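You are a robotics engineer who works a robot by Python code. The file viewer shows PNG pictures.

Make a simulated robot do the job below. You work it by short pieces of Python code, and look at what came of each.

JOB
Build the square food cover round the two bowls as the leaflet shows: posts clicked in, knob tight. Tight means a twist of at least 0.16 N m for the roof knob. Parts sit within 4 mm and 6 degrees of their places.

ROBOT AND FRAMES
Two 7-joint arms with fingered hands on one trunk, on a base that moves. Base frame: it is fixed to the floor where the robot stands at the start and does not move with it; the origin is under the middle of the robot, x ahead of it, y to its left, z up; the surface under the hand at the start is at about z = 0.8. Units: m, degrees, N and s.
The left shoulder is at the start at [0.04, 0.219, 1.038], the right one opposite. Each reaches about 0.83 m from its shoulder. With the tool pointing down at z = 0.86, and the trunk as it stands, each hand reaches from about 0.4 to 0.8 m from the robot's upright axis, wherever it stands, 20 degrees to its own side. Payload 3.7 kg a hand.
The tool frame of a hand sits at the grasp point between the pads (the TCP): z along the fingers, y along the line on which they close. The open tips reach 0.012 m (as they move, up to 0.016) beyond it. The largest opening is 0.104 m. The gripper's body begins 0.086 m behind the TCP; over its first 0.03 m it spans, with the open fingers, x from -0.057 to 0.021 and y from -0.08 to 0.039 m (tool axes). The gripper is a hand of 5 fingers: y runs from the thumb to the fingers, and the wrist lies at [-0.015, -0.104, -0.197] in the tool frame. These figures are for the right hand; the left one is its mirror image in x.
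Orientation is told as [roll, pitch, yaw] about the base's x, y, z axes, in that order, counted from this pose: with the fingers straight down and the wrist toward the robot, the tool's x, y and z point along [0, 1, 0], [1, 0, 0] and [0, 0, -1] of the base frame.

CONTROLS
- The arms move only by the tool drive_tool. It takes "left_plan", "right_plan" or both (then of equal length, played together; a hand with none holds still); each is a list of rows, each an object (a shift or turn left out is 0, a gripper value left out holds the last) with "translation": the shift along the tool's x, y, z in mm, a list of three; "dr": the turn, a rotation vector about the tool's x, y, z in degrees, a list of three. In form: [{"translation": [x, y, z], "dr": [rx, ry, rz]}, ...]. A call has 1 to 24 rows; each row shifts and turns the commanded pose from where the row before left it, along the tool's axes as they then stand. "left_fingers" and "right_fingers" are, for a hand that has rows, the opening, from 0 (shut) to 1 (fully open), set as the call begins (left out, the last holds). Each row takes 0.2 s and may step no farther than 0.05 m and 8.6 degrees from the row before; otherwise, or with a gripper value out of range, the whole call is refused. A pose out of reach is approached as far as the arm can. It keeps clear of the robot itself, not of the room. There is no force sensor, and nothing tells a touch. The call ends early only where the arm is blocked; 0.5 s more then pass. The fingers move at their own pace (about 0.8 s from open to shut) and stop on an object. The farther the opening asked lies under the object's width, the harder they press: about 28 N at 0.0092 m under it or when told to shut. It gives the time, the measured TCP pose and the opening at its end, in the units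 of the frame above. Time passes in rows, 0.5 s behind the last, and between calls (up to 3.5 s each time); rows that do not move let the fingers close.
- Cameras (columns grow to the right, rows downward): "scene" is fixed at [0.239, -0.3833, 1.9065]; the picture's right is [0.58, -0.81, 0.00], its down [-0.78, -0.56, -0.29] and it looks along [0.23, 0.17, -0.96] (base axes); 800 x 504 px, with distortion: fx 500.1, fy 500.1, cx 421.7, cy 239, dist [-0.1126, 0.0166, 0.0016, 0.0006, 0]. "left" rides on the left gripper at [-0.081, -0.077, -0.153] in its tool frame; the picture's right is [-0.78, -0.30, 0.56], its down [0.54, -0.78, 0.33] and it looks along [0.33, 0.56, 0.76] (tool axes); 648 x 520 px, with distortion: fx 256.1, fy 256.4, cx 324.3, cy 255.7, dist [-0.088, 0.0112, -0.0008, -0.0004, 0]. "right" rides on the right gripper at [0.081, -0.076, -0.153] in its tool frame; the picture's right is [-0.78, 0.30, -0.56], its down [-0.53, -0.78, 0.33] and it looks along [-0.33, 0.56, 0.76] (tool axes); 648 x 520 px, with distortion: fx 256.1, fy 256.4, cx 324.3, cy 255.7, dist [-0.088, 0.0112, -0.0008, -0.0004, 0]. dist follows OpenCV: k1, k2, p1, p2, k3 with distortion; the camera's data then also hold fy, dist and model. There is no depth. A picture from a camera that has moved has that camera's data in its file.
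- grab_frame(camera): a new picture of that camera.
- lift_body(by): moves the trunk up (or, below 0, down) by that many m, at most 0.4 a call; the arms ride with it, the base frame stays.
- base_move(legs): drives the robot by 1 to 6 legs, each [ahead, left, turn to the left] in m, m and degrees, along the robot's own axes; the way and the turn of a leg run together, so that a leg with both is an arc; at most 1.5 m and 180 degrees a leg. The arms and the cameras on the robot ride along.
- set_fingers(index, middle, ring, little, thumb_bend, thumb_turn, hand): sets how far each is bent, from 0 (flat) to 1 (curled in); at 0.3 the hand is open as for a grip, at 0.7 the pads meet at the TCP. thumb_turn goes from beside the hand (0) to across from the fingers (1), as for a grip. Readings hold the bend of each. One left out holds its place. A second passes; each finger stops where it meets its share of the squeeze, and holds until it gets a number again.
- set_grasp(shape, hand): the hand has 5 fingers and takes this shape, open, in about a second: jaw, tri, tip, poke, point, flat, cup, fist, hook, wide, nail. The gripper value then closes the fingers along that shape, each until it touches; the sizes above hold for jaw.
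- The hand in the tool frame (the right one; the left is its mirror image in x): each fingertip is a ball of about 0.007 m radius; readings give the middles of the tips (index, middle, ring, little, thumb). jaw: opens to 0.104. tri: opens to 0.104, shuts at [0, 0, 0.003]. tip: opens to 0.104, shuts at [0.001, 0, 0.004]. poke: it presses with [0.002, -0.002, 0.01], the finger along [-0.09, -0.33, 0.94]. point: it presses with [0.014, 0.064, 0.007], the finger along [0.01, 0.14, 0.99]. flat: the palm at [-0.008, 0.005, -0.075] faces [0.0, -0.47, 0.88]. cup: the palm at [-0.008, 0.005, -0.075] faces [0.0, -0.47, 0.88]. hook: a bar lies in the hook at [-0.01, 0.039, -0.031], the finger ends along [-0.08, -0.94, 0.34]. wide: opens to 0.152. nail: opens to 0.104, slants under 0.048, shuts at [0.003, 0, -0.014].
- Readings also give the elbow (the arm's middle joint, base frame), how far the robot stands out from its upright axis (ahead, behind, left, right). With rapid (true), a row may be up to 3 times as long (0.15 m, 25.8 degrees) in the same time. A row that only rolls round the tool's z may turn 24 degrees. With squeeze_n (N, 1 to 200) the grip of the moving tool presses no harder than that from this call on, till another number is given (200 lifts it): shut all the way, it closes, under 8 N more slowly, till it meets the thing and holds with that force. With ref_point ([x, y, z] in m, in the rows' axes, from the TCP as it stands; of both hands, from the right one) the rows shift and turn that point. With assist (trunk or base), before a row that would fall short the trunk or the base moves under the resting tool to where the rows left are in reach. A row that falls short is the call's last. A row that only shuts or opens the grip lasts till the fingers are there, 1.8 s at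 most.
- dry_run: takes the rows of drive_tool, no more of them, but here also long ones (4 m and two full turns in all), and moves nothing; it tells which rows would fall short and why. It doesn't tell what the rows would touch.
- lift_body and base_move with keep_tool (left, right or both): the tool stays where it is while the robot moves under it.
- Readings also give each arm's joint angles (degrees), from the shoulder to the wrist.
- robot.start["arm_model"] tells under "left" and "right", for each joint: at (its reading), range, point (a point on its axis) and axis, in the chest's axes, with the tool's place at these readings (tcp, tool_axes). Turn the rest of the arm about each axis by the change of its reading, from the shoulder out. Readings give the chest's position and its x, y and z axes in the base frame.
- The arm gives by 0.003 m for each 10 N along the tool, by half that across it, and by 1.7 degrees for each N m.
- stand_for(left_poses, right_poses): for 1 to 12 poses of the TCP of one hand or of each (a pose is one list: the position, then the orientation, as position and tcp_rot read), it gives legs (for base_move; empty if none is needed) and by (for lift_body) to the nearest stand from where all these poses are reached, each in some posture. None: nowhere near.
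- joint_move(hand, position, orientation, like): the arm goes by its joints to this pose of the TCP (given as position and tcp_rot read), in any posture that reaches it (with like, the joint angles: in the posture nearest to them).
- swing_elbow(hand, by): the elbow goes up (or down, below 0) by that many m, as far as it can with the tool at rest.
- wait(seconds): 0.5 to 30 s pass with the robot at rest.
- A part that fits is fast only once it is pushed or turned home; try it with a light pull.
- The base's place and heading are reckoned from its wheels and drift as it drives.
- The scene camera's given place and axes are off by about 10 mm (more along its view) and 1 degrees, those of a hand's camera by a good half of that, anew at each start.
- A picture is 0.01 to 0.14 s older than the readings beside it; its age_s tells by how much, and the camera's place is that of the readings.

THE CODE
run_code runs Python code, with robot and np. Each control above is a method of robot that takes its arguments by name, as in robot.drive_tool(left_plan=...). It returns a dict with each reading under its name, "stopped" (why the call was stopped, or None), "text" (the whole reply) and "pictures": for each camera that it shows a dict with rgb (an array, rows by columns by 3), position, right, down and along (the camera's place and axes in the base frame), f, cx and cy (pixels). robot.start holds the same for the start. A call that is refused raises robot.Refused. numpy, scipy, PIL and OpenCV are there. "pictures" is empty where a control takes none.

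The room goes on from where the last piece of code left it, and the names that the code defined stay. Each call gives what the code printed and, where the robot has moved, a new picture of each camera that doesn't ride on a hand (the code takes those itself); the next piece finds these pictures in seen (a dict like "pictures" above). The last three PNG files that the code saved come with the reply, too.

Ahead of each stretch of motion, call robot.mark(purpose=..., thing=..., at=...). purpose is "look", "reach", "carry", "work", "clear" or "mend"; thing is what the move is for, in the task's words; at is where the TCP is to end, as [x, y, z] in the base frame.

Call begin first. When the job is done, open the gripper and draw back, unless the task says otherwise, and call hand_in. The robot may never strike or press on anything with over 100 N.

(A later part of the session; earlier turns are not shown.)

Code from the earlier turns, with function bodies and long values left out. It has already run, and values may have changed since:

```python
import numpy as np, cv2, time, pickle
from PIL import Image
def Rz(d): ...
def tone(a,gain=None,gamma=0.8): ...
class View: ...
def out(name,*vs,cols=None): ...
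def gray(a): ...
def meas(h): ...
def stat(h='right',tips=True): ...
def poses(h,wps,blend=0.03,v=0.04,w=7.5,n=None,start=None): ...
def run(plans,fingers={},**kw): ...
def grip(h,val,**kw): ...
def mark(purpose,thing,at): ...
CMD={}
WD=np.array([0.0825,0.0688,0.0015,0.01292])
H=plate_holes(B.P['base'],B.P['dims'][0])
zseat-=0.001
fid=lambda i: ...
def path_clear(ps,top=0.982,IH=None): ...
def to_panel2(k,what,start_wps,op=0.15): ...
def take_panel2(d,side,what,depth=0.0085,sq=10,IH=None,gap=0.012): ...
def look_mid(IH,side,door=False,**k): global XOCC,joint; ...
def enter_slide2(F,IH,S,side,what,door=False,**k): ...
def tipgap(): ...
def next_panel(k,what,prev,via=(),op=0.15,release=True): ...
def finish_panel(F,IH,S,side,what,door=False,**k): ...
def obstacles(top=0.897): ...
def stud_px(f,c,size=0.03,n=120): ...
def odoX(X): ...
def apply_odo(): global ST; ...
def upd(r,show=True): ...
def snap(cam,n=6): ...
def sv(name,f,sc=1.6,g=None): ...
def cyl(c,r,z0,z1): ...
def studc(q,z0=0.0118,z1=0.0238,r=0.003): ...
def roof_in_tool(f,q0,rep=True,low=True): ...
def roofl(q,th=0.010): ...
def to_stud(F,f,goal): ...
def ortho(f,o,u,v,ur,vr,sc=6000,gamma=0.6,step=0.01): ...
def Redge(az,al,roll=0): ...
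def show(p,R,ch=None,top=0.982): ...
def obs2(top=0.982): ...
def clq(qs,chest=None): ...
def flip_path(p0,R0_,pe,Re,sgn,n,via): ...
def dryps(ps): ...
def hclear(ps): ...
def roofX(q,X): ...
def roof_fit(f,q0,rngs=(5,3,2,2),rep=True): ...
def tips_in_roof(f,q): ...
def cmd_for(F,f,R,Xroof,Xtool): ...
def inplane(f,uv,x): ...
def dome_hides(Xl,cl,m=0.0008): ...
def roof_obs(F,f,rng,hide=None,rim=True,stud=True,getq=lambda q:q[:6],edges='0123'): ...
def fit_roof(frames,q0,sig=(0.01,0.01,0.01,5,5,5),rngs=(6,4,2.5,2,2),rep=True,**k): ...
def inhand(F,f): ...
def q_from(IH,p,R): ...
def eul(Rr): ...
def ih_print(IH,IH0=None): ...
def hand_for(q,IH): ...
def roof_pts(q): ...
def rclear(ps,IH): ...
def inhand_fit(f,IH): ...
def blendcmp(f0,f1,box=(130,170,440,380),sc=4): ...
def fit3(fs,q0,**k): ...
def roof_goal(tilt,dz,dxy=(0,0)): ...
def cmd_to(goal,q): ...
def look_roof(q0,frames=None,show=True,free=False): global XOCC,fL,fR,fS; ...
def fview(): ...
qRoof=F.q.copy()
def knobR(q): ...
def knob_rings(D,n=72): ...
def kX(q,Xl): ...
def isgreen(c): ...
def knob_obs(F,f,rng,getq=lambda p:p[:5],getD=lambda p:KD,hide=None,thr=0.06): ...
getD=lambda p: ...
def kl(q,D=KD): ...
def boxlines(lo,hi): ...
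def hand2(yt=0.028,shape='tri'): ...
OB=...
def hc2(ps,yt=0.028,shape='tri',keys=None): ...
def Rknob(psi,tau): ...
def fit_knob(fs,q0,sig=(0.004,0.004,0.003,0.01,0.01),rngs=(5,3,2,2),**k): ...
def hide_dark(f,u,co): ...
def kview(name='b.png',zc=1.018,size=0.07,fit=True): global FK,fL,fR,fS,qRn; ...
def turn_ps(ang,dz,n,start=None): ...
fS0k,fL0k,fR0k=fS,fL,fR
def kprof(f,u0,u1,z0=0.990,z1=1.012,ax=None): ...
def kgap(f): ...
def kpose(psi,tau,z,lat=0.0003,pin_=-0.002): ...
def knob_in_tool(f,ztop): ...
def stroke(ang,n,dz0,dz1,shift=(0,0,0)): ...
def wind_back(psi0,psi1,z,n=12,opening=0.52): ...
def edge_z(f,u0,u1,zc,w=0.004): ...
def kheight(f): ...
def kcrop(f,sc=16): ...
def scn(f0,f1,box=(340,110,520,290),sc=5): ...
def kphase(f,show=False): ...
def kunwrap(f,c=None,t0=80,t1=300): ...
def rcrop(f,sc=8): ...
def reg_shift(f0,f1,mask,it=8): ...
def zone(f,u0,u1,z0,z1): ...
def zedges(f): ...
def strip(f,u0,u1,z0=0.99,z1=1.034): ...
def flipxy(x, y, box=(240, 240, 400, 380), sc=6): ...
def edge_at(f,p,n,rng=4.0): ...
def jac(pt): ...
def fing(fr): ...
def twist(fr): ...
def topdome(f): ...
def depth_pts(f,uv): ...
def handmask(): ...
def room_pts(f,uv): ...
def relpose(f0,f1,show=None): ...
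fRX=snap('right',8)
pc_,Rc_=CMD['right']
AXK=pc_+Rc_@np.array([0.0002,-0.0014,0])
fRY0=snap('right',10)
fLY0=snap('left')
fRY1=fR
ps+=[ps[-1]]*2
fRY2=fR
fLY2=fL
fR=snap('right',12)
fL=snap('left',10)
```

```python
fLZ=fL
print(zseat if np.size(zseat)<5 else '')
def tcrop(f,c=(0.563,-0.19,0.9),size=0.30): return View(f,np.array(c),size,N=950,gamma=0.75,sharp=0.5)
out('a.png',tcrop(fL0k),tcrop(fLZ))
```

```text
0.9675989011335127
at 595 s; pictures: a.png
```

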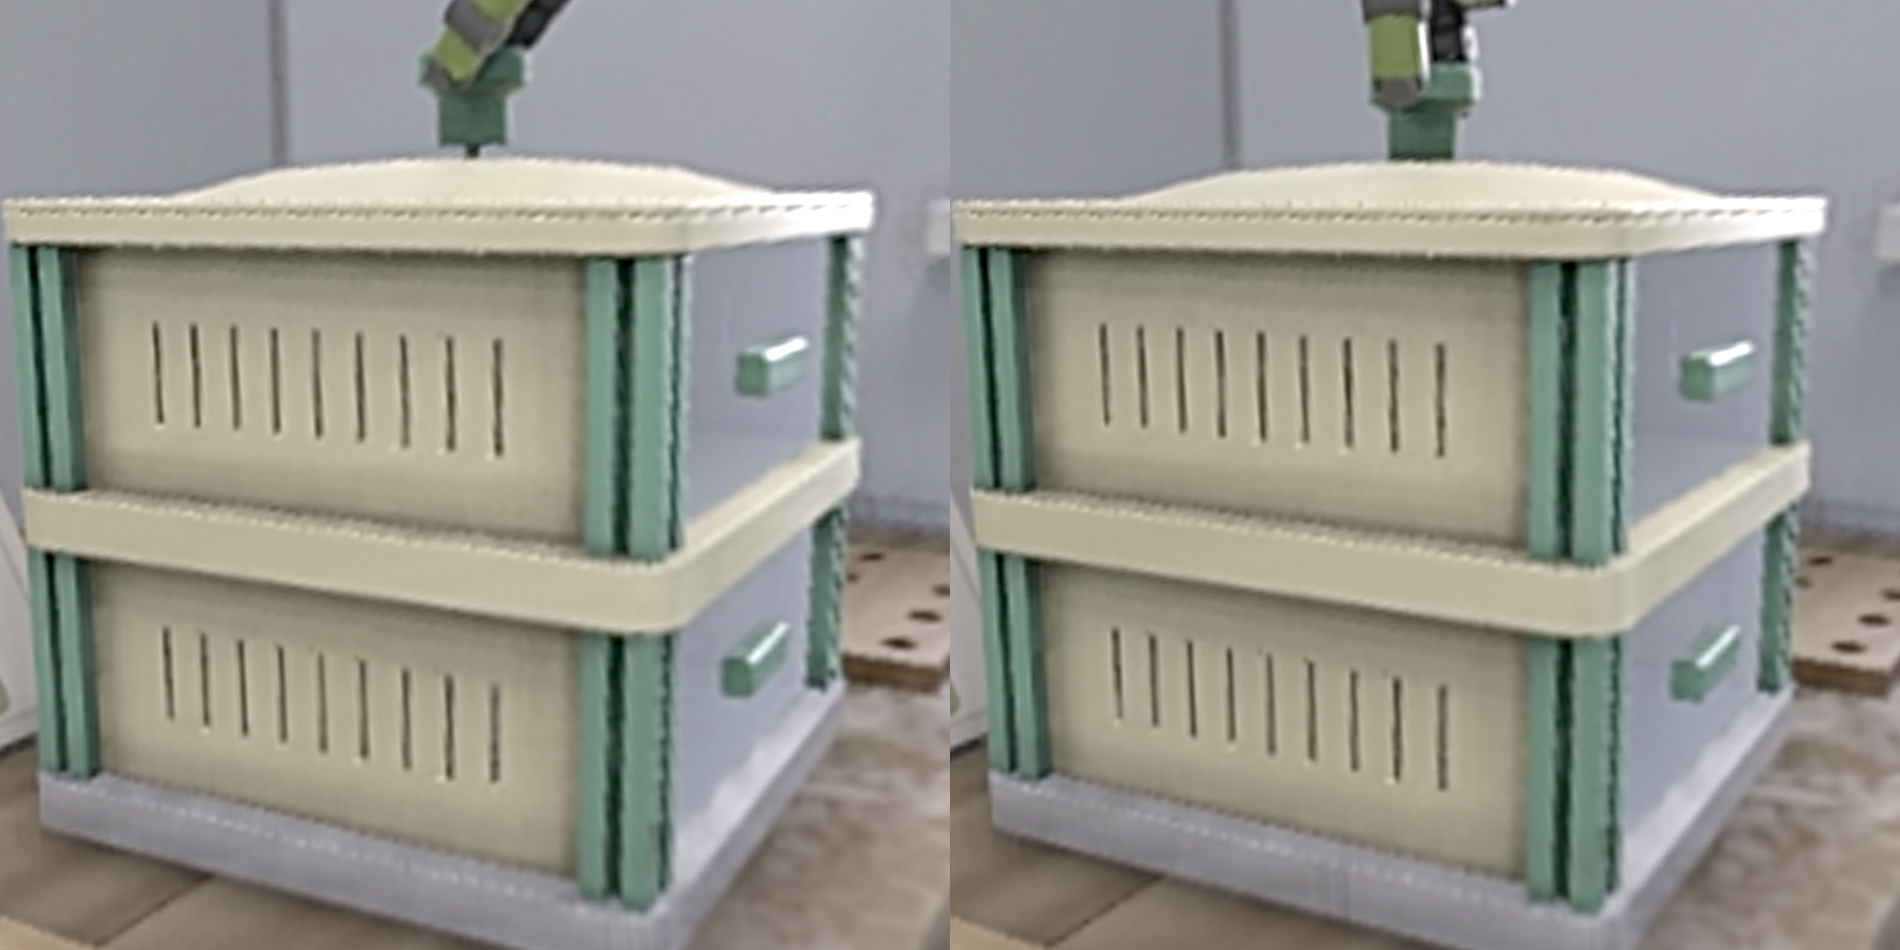

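```python
cen=np.array([0.5635,-0.1898,0]); YR=4.0
PC_={k:cen+Rz(YR)@np.array([sx*0.081,sy*0.081,0]) for k,(sx,sy) in dict(FR=(1,-1),FL=(1,1),NL=(-1,1),NR=(-1,-1)).items()}
OB['knob']=([0.545,-0.208,0.99],[0.582,-0.171,1.026])
YW=dict(FL=-45,FR=-25,NR=-10,NL=-10)
def corner_path(k,z,start=None,first=False):
    p0,R0__=CMD['right'] if start is None else start; pe=PC_[k]+[0.0015,-0.0007,0]; Re_=Rknob(YW[k],0)
    if first: wps=[(np.r_[p0[:2],1.052],R0__),(np.r_[pe[:2],1.035],Re_),(np.r_[pe[:2],1.003],Re_)]
    else: wps=[(np.r_[p0[:2],1.022],R0__),(np.r_[pe[:2],1.022],Re_),(np.r_[pe[:2],1.003],Re_)]
    ps=poses('right',wps,blend=0.018,v=0.03,w=7.5,start=(p0,R0__))
    return ps+[(np.r_[pe[:2],zz],Re_) for zz in np.linspace(1.003,z,4)[1:]]
st_=None
for i,k in enumerate(('FL','FR','NR','NL')):
    ps=corner_path(k,0.989,st_,i==0); st_=ps[-1]; print(k,PC_[k].round(4),len(ps),hc2(ps[2:],0.012,'tip')['knob'])
    if i==0: dryps(ps); print(np.round([p for p,R in ps],3))
print(WD,H.round(4) if hasattr(H,'round') else H)
```

```text
FL [ 0.6387 -0.1033  0.    ] 10 (24, 0)
dry 10 every row is in reach
[[ 0.566 -0.19   1.039]
 [ 0.579 -0.176  1.049]
 [ 0.596 -0.155  1.045]
 [ 0.614 -0.135  1.041]
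 [ 0.631 -0.115  1.037]
 [ 0.64  -0.104  1.018]
 [ 0.64  -0.104  1.003]
 [ 0.64  -0.104  0.998]
 [ 0.64  -0.104  0.994]
 [ 0.64  -0.104  0.989]]
FR [ 0.65  -0.265  0.   ] 11 (37, 1)
NR [ 0.4883 -0.2763  0.    ] 11 (45, 0)
NL [ 0.477  -0.1146  0.    ] 11 (24, 1)
[0.0825 0.0688 0.0015 0.0129] [[ 0.6429 -0.0956  0.9042]
 [ 0.6564 -0.2689  0.9042]
 [ 0.4696 -0.1091  0.9042]
 [ 0.4831 -0.2824  0.9042]]
at 595 s; pictures: scene
```

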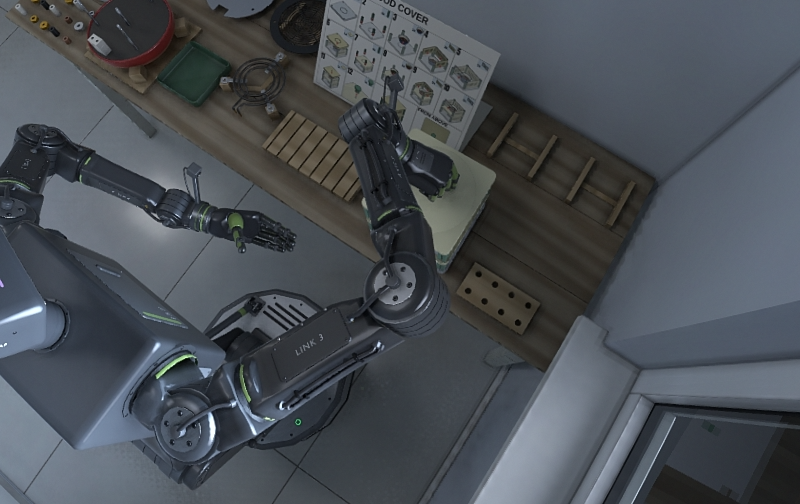

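```python
YW=dict(FR=-50,FL=-30,NL=-15,NR=0)
pc_,Rc_=CMD['right']; up1=[(pc_+[0,0,0.014],Rc_),(pc_+[0,0,0.030],Rc_)]
def corner_path(k,z,start=None,first=False):
    p0,R0__=CMD['right'] if start is None else start; pe=PC_[k]+[0.0015,-0.0007,0]; Re_=Rknob(YW[k],0)
    if first: wps=[(np.r_[pe[:2],1.045],Re_),(np.r_[pe[:2],1.003],Re_)]
    else: wps=[(np.r_[p0[:2],1.024],R0__),(np.r_[pe[:2],1.024],Re_),(np.r_[pe[:2],1.003],Re_)]
    ps=poses('right',wps,blend=0.018,v=0.03,w=7.5,start=(p0,R0__))
    return ps+[(np.r_[pe[:2],zz],Re_) for zz in np.linspace(1.003,z,4)[1:]]
st_=up1[-1]
for i,k in enumerate(('FR','FL','NL','NR')):
    ps=corner_path(k,0.989,st_,i==0); st_=ps[-1]; hcl=hclear(ps); print(k,len(ps),hc2(ps,0.02,'tip')['knob'],{q:hcl[q] for q in('leaf','back','wall')})
r=run({'right':up1})
ps=corner_path('FR',0.990,None,True)
mark('mend','posts',ps[-1][0])
r=run({'right':ps},{'right':0.06},squeeze_n=20); stat('right')
fR=snap('right'); fL=snap('left')
sv('a.png',fR,1.8); Image.fromarray(blendcmp(fLZ,fL,box=(290,10,530,220),sc=4)).save('b.png')
```

```text
FR 9 (12, 0) {'leaf': (96, 8), 'back': (257, 4), 'wall': (263, 4)}
FL 11 (36, 3) {'leaf': (68, 6), 'back': (253, 6), 'wall': (263, 0)}
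NL 11 (30, 4) {'leaf': (68, 0), 'back': (253, 0), 'wall': (433, 5)}
NR 11 (22, 4) {'leaf': (217, 2), 'back': (388, 7), 'wall': (256, 7)}
right t=597.9 [ 0.6481 -0.264   0.998 ] [0.2, -0.3, -49.9] err mm [-3.4  1.7  8. ] deg [-0.1  -0.35  0.1 ] gap 0.0059 elb [0.3189, -0.3323, 1.2654] q [100, 32, -116, 69, 67, -73, 94] chest [0.0030999999999999917, 0.0396, 1.2246]
   bend [0.7, 0.93, 0.96, 0.96, 0.68, 1.0] tips [[1.5, 7.4, 3.0], [-9.1, -2.8, -48.2], [-24.4, -8.5, -56.9], [-35.5, -7.9, -61.9], [-0.1, -6.7, 2.1]]
at 598 s; pictures: scene, a.png, b.png
```

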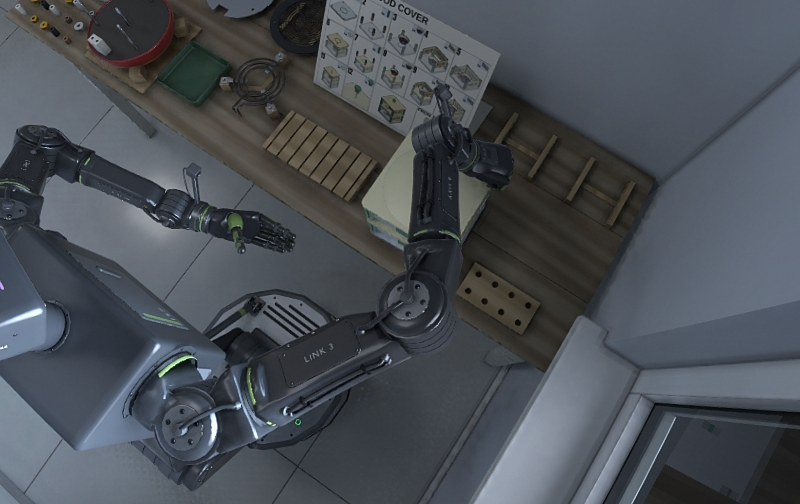

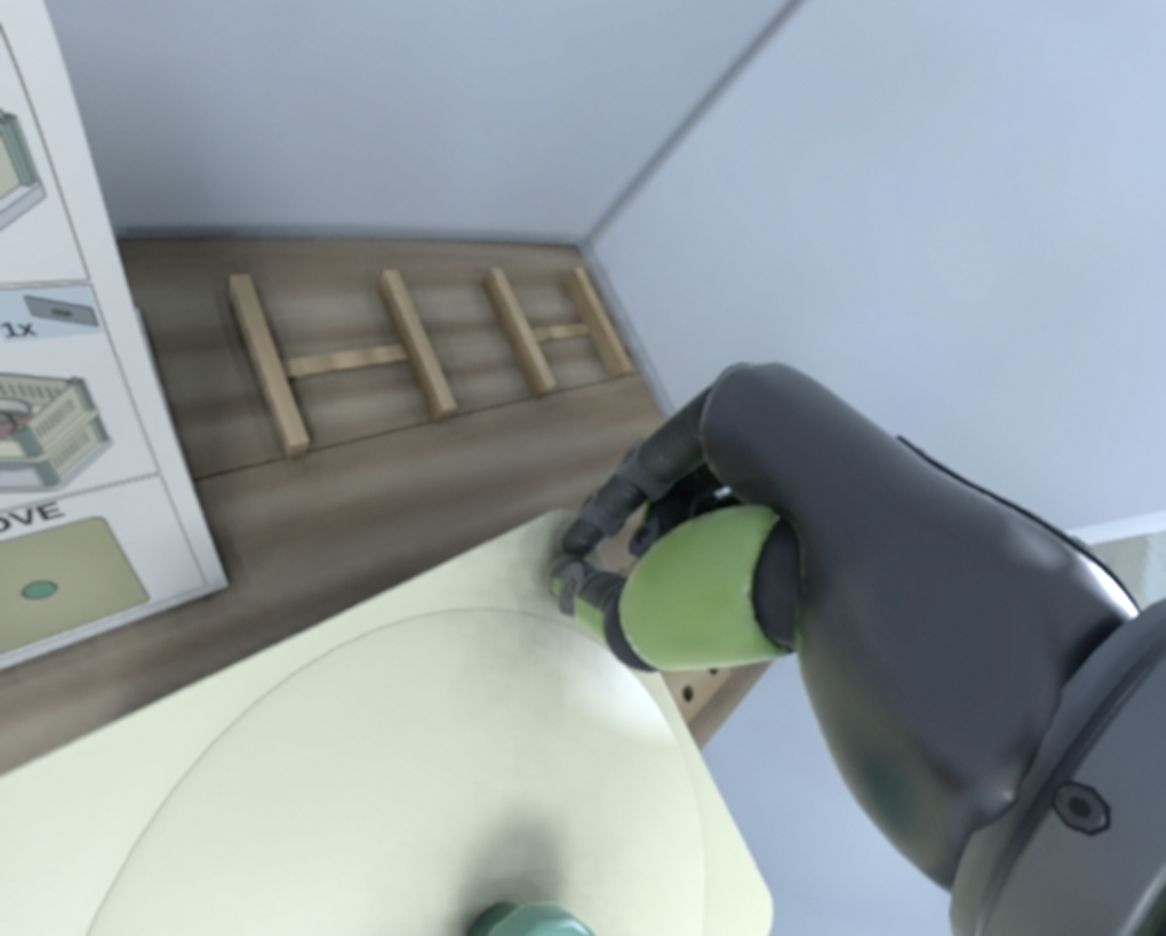

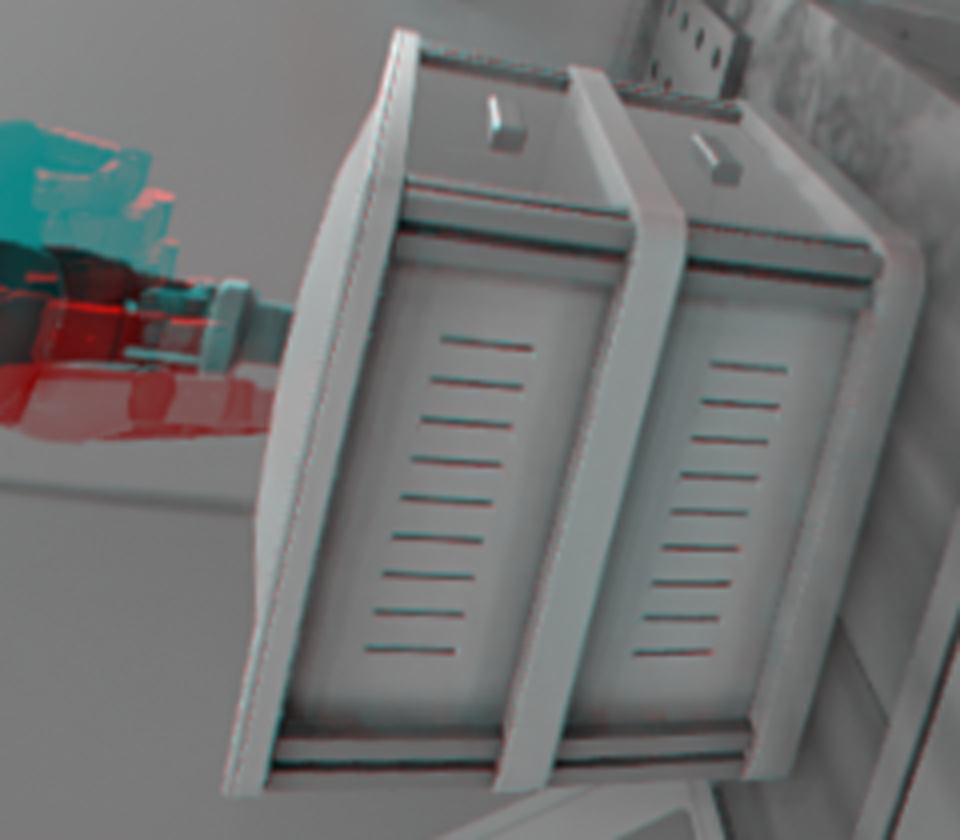

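```python
pc_,Rc_=CMD['right']; pre_=[(pc_-[0,0,0.0016],Rc_)]*2
FC={}
for k in ('FL','NL','NR'):
    ps=corner_path(k,0.9884,pre_[-1] if pre_ else None); ps=pre_+ps; pre_=[]
    mark('mend','posts',ps[-1][0])
    r=run({'right':ps}); stat('right',False)
    FC[k]=(snap('right'),snap('left'))
    e=(meas('right')[0]-CMD['right'][0])
    if r.get('stopped') or e[2]>0.013 or e[2]<0.005: print('check',k); break
Image.fromarray(np.hstack([cv2.resize(tone(v[0]['img'],None,0.8),None,fx=1,fy=1) for v in FC.values()])).save('a.png')
Image.fromarray(np.hstack([blendcmp(fLZ,v[1],box=(290,10,500,220),sc=3) for v in FC.values()])).save('b.png')
```

```text
right t=600.8 [ 0.6385 -0.1016  0.9985] [0.3, -0.6, -30.1] err mm [-1.7  2.4 10.1] deg [-0.04 -0.67 -0.1 ] gap 0.006 elb [0.3436, -0.2721, 1.2742] q [100, 20, -114, 75, 66, -72, 93] chest [0.0033999999999999864, 0.0396, 1.2237]
right t=603.2 [ 0.4742 -0.1133  0.9986] [0.3, -0.4, -15.0] err mm [-4.3  2.  10.2] deg [ 0.19 -0.46  0.  ] gap 0.0072 elb [0.2886, -0.365, 1.2956] q [108, 39, -117, 121, 56, -75, 105] chest [0.0030000000000000027, 0.0402, 1.2244]
right t=605.7 [ 0.486  -0.2762  0.998 ] [0.1, -0.7, 0.1] err mm [-3.8  0.8  9.6] deg [ 0.1 -0.7  0.1] gap 0.0071 elb [0.1607, -0.46990000000000004, 1.2654] q [114, 70, -124, 116, 60, -52, 58] chest [0.002599999999999991, 0.0398, 1.2248]
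at 606 s; pictures: scene, a.png, b.png
```

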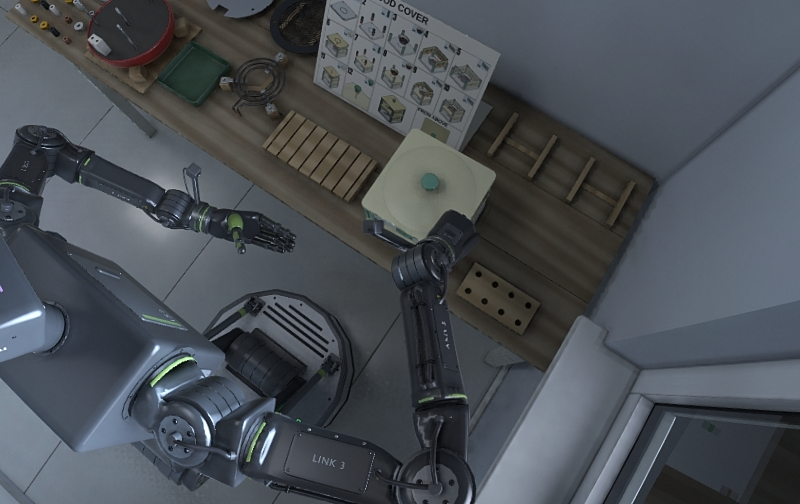

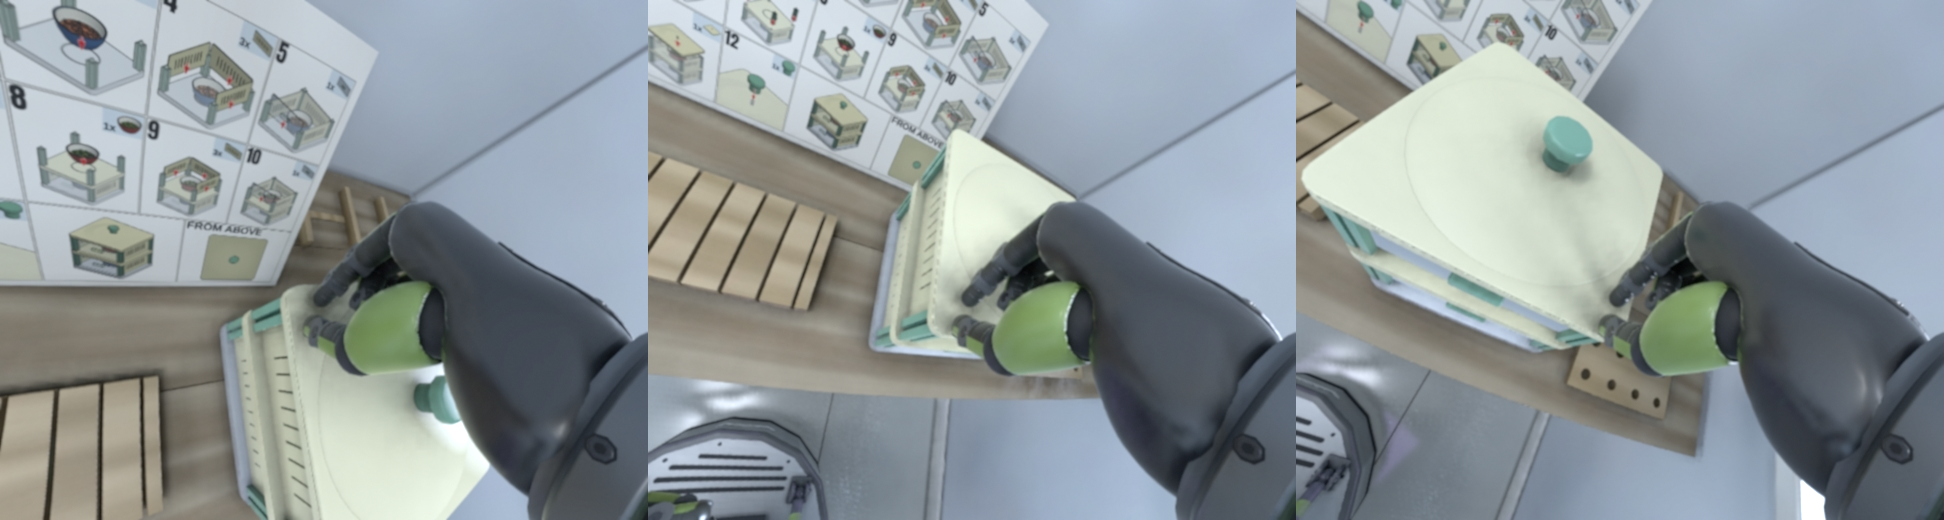

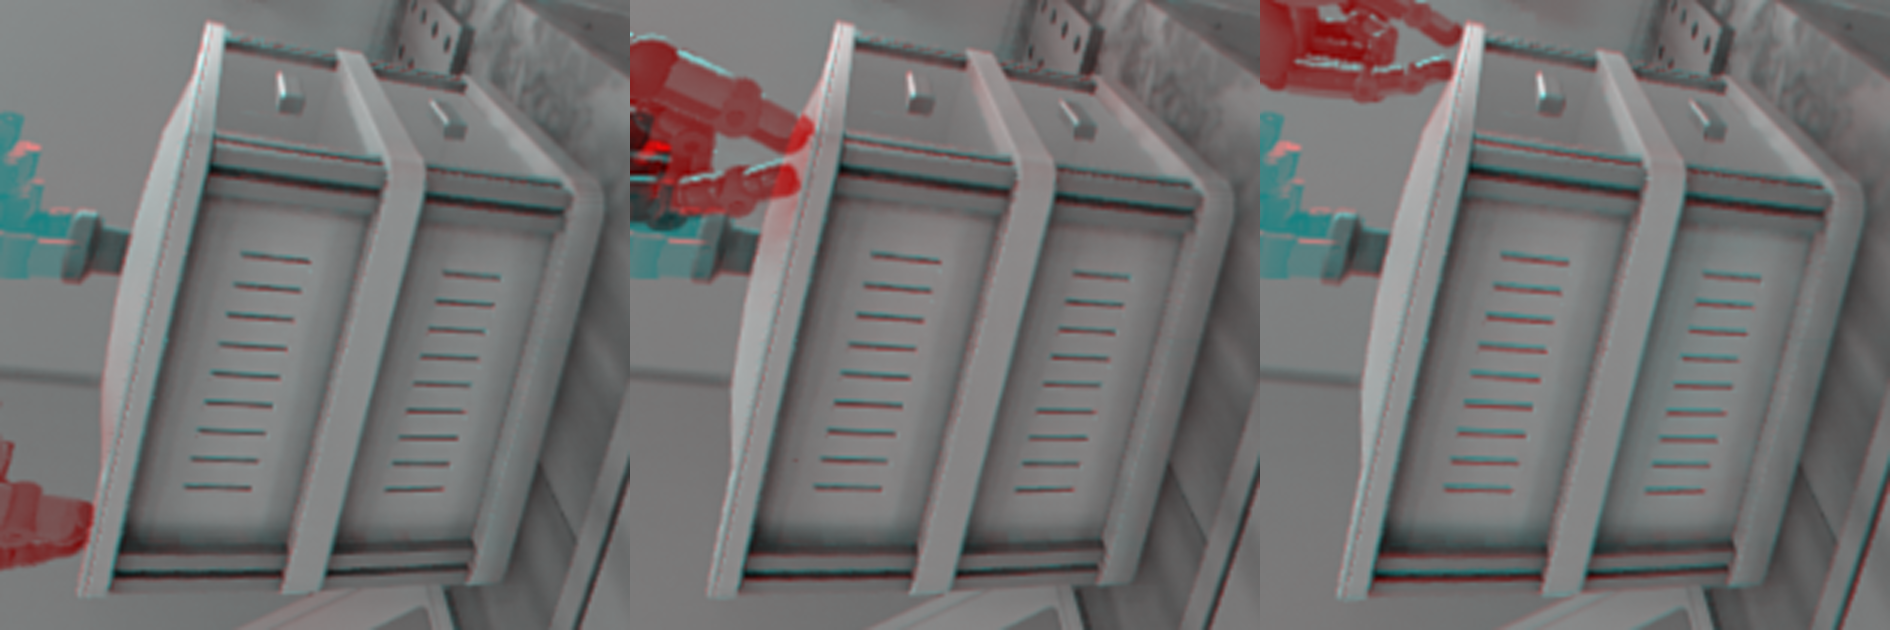

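```python
pc_,Rc_=CMD['right']; pe=np.array([0.44,-0.40,1.08])
mark('clear','food cover',pe)
r=run({'right':[(pc_+[0,0,0.012],Rc_),(pc_+[0,0,0.032],Rc_)]})
ps=poses('right',[(pe,Rknob(10,0))],v=0.035); print(hclear(ps)); 
r=run({'right':ps},{'right':1.0}); stat('right')
fS=snap('scene',8); fR=snap('right',8); fL=snap('left',8)
sv('a.png',fS,2.2); sv('b.png',fR,2.2); sv('c.png',fL,2.2)
```

```text
{'tower': (32, 0), 'table': (213, 0), 'sill': (164, 4), 'wall': (115, 4), 'back': (395, 0), 'leaf': (254, 0), 'roof': (250, 0)}
right t=608.7 [ 0.4382 -0.4013  1.0815] [0.1, 0.0, 10.1] err mm [-1.8 -1.3  1.5] deg [0.1  0.02 0.1 ] gap 0.0984 elb [0.055499999999999994, -0.4963, 1.2264] q [124, 92, -113, 108, 88, -64, 8] chest [0.0050000000000000044, 0.0376, 1.2245]
   bend [0.31, 0.93, 0.95, 0.96, 0.33, 0.97] tips [[0.3, 58.2, 2.2], [-8.7, -3.5, -47.5], [-24.4, -8.5, -56.9], [-35.5, -7.9, -61.9], [0.4, -60.4, 1.7]]
at 609 s; pictures: scene, a.png, b.png, c.png
```

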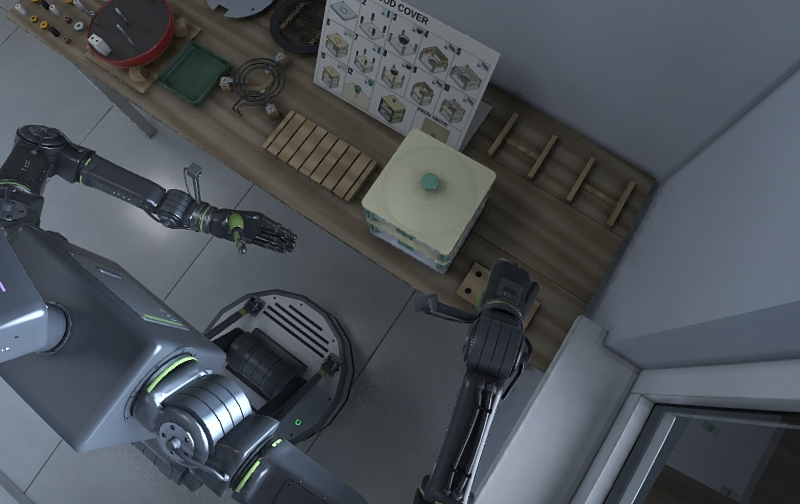

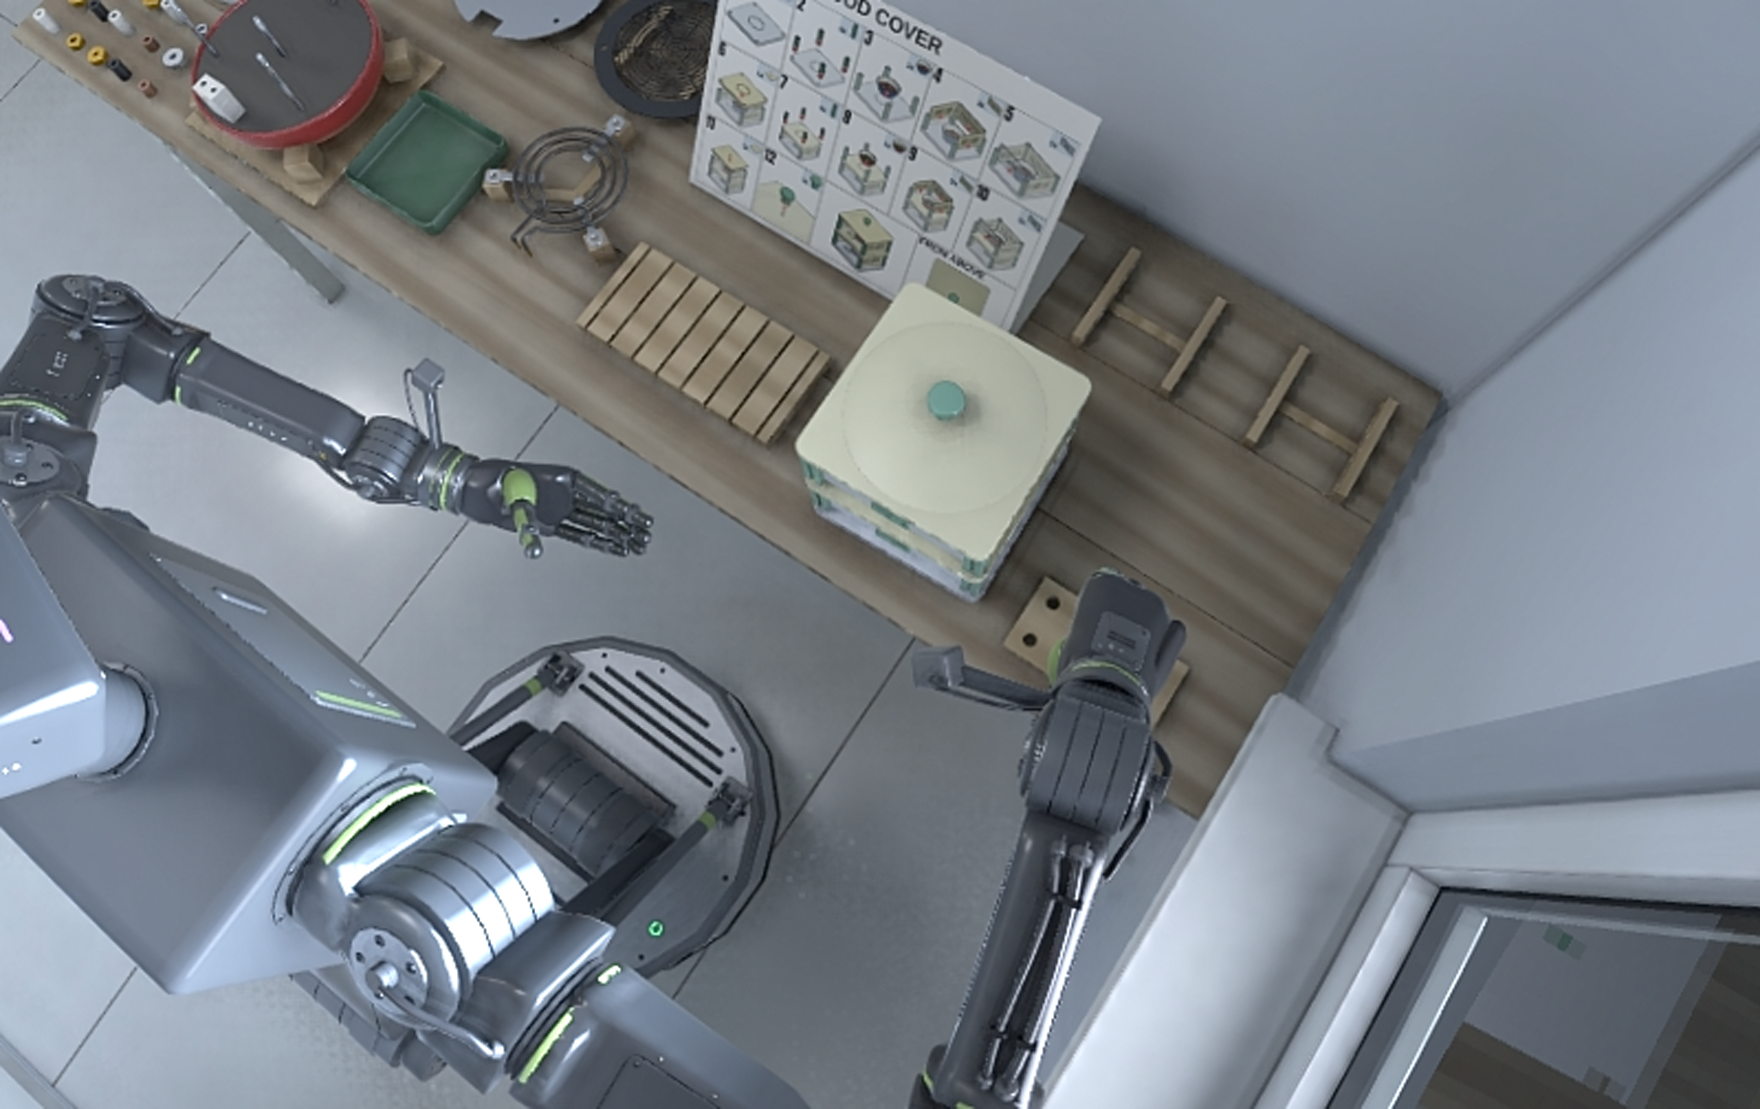

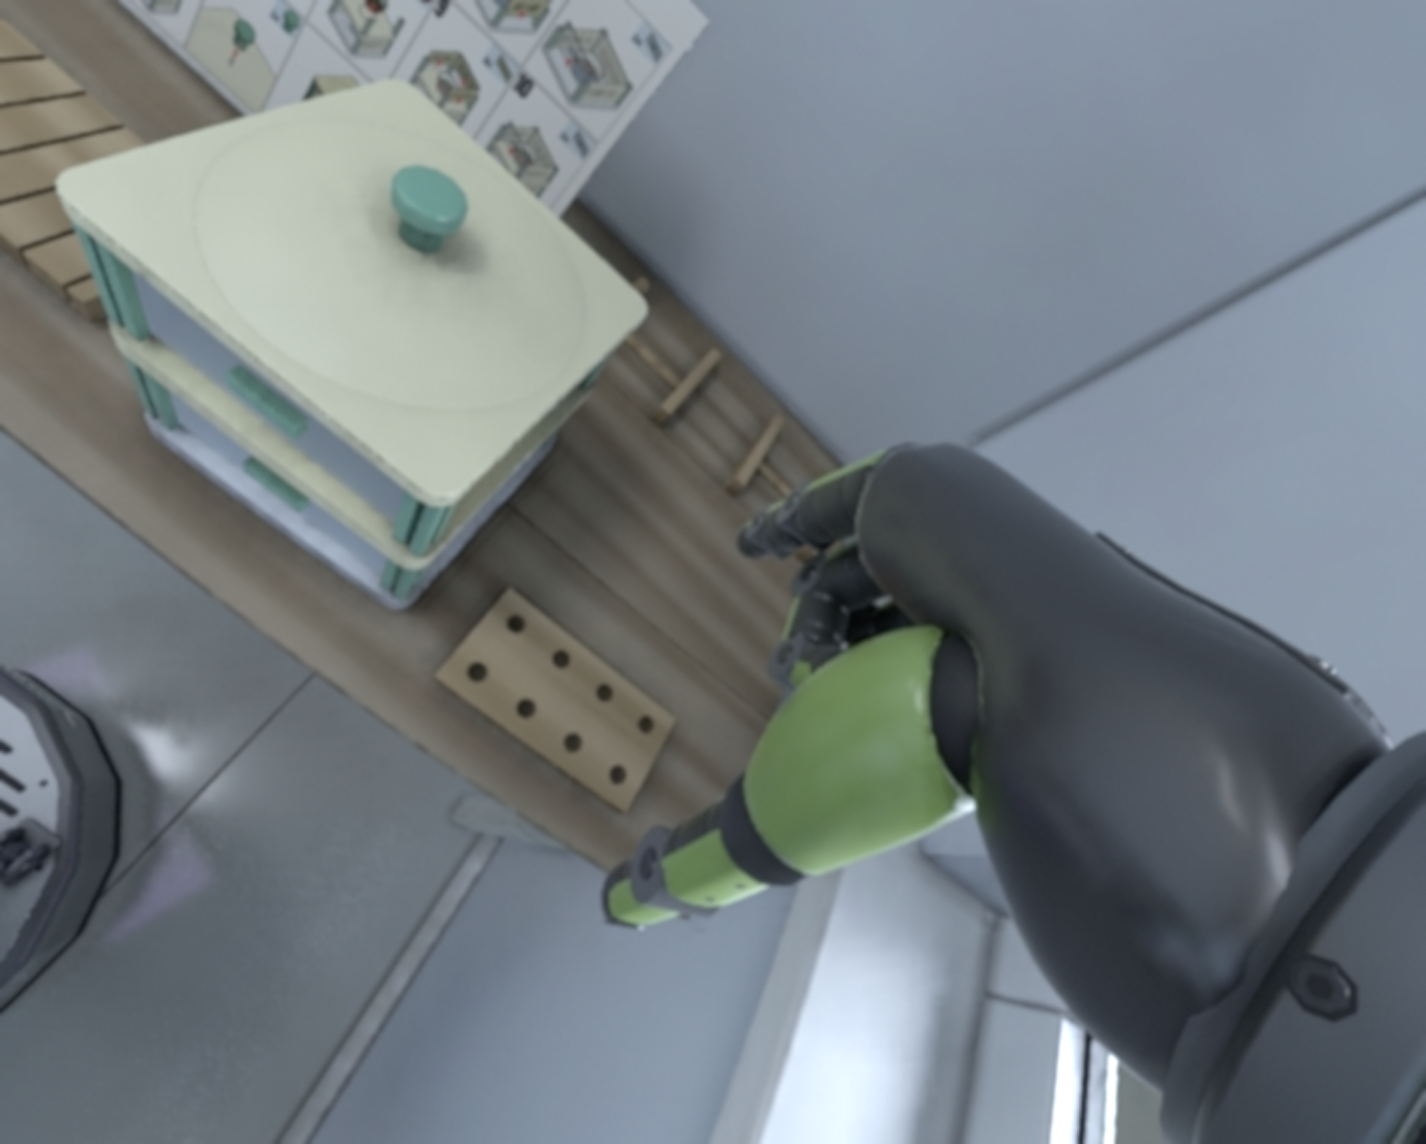

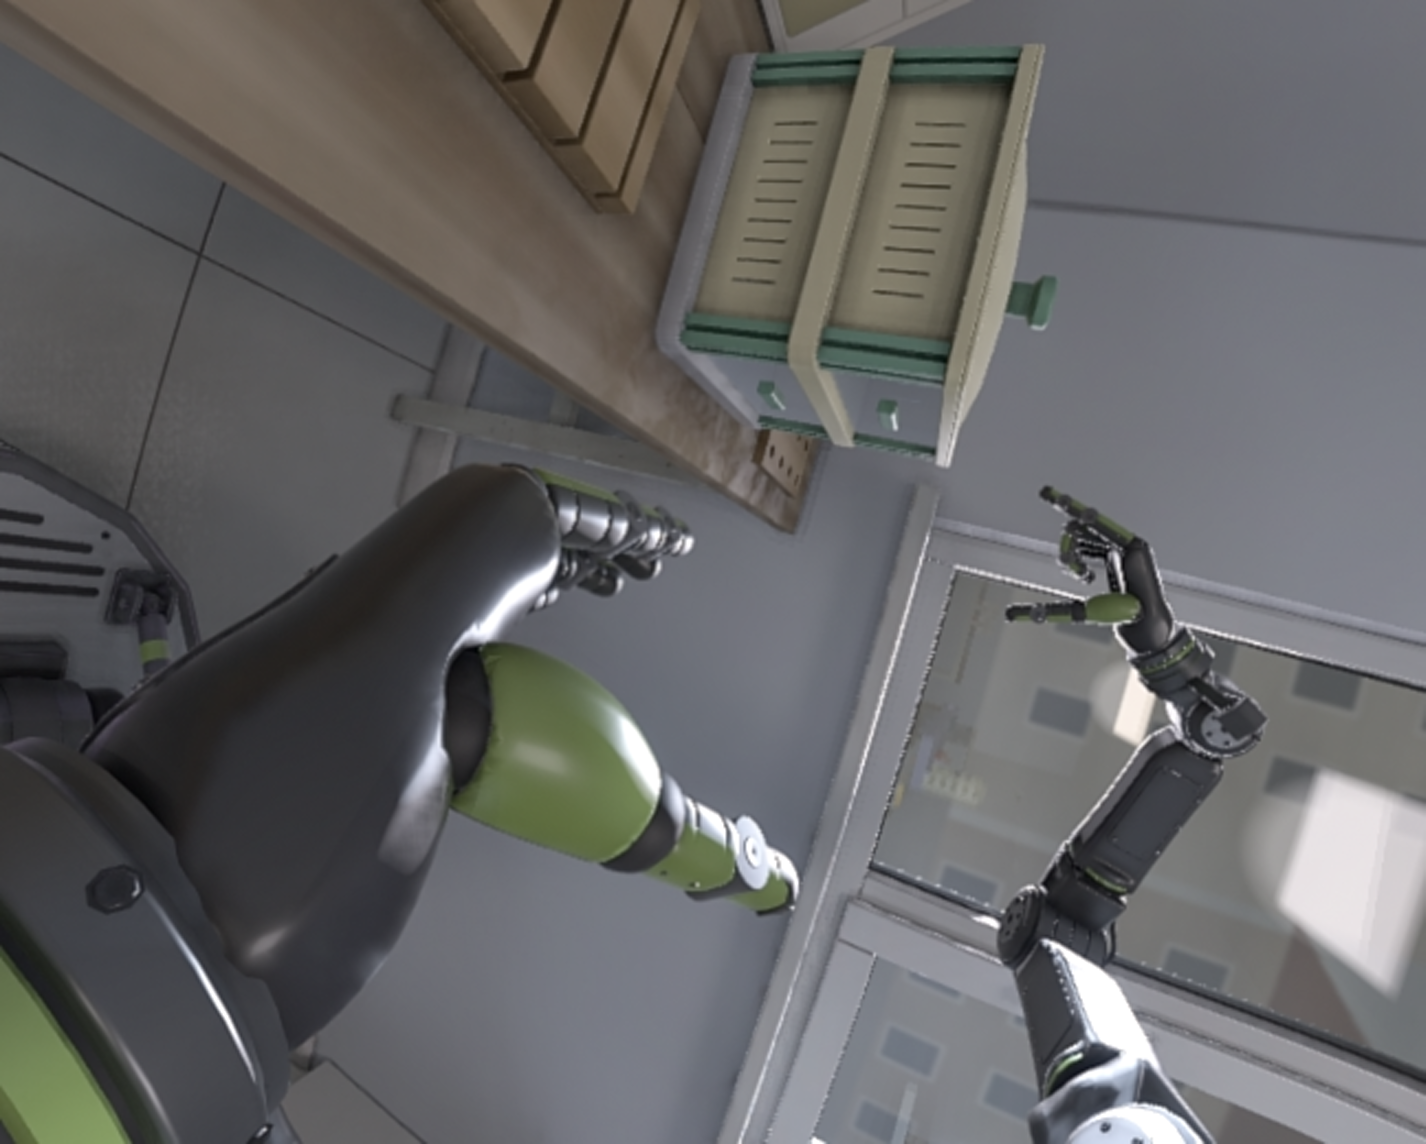

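```python
Ff=look_roof(qRoof,frames=[fS,fR,fL])
FKf=fit_knob([fS,fR,fL],np.r_[Ff.q[:2],1.0245,0,0],sig=(0.004,0.004,0.003,3,3))
print('knob - roof centre mm',((FKf.q[:3]-Ff.q[:3])*1000).round(1))
s0=robot.start['pictures']['scene']['rgb'].astype(float); a=gray(tone(s0,None,0.7).astype(float)); b=gray(tone(fS['img'],None,0.7).astype(float)); b*=np.median(a[:150,:500])/np.median(b[:150,:500])
Image.fromarray(cv2.resize(np.clip(np.dstack([a,b,b]),0,255).astype(np.uint8)[:400,:700],None,fx=2.6,fy=2.6,interpolation=cv2.INTER_CUBIC)).save('b.png')
out('c.png',tcrop(fL,size=0.32),View(fR,np.array([0.563,-0.19,0.92]),0.36,N=950,gamma=0.75,sharp=0.5))
```

```text
mid [ 0.563  -0.189   0.9042  4.455 ] right fd [-1.  -2.3 -1.3] [ 0.52 -0.08  0.13] left fd [-1.2  0.4 -0.9] [-0.17 -0.44  0.06]
roof [ 0.5628 -0.1912  0.9855] [0.69 0.26 4.05] sd [0.08 0.09 0.12] [0.07 0.03 0.05]
   st0 n36 0.10±0.10 | st1 n36 0.89±0.20 | rt0 n36 -0.05±0.22 | rt1 n36 -0.29±0.16 | rt2 n36 0.00±0.31 | rb2 n36 -0.19±0.15 | rrim n40 0.52±0.76 | lb1 n36 -0.27±0.52 | lt2 n5 -0.51±0.13 | lb2 n14 -0.51±0.30
socket-peg mm {'FL': [0.2, -2.4, 1.1], 'FR': [-0.7, -2.7, -1.1], 'NL': [0.1, -1.6, 1.7], 'NR': [-1.5, -1.5, -0.4]}
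knob [ 0.5627 -0.1902  1.0244] [-1.63  1.97] sd [0.18 0.15 0.12] [0.48 0.53]
   sh n51 -0.62±0.89 | rh n68 0.29±0.31 | rs n40 -0.43±0.44 | lh n36 -0.22±0.83 | ls n26 0.81±0.79
knob - roof centre mm [-0.1  1.  38.9]
at 609 s; pictures: a.png, b.png, c.png
```

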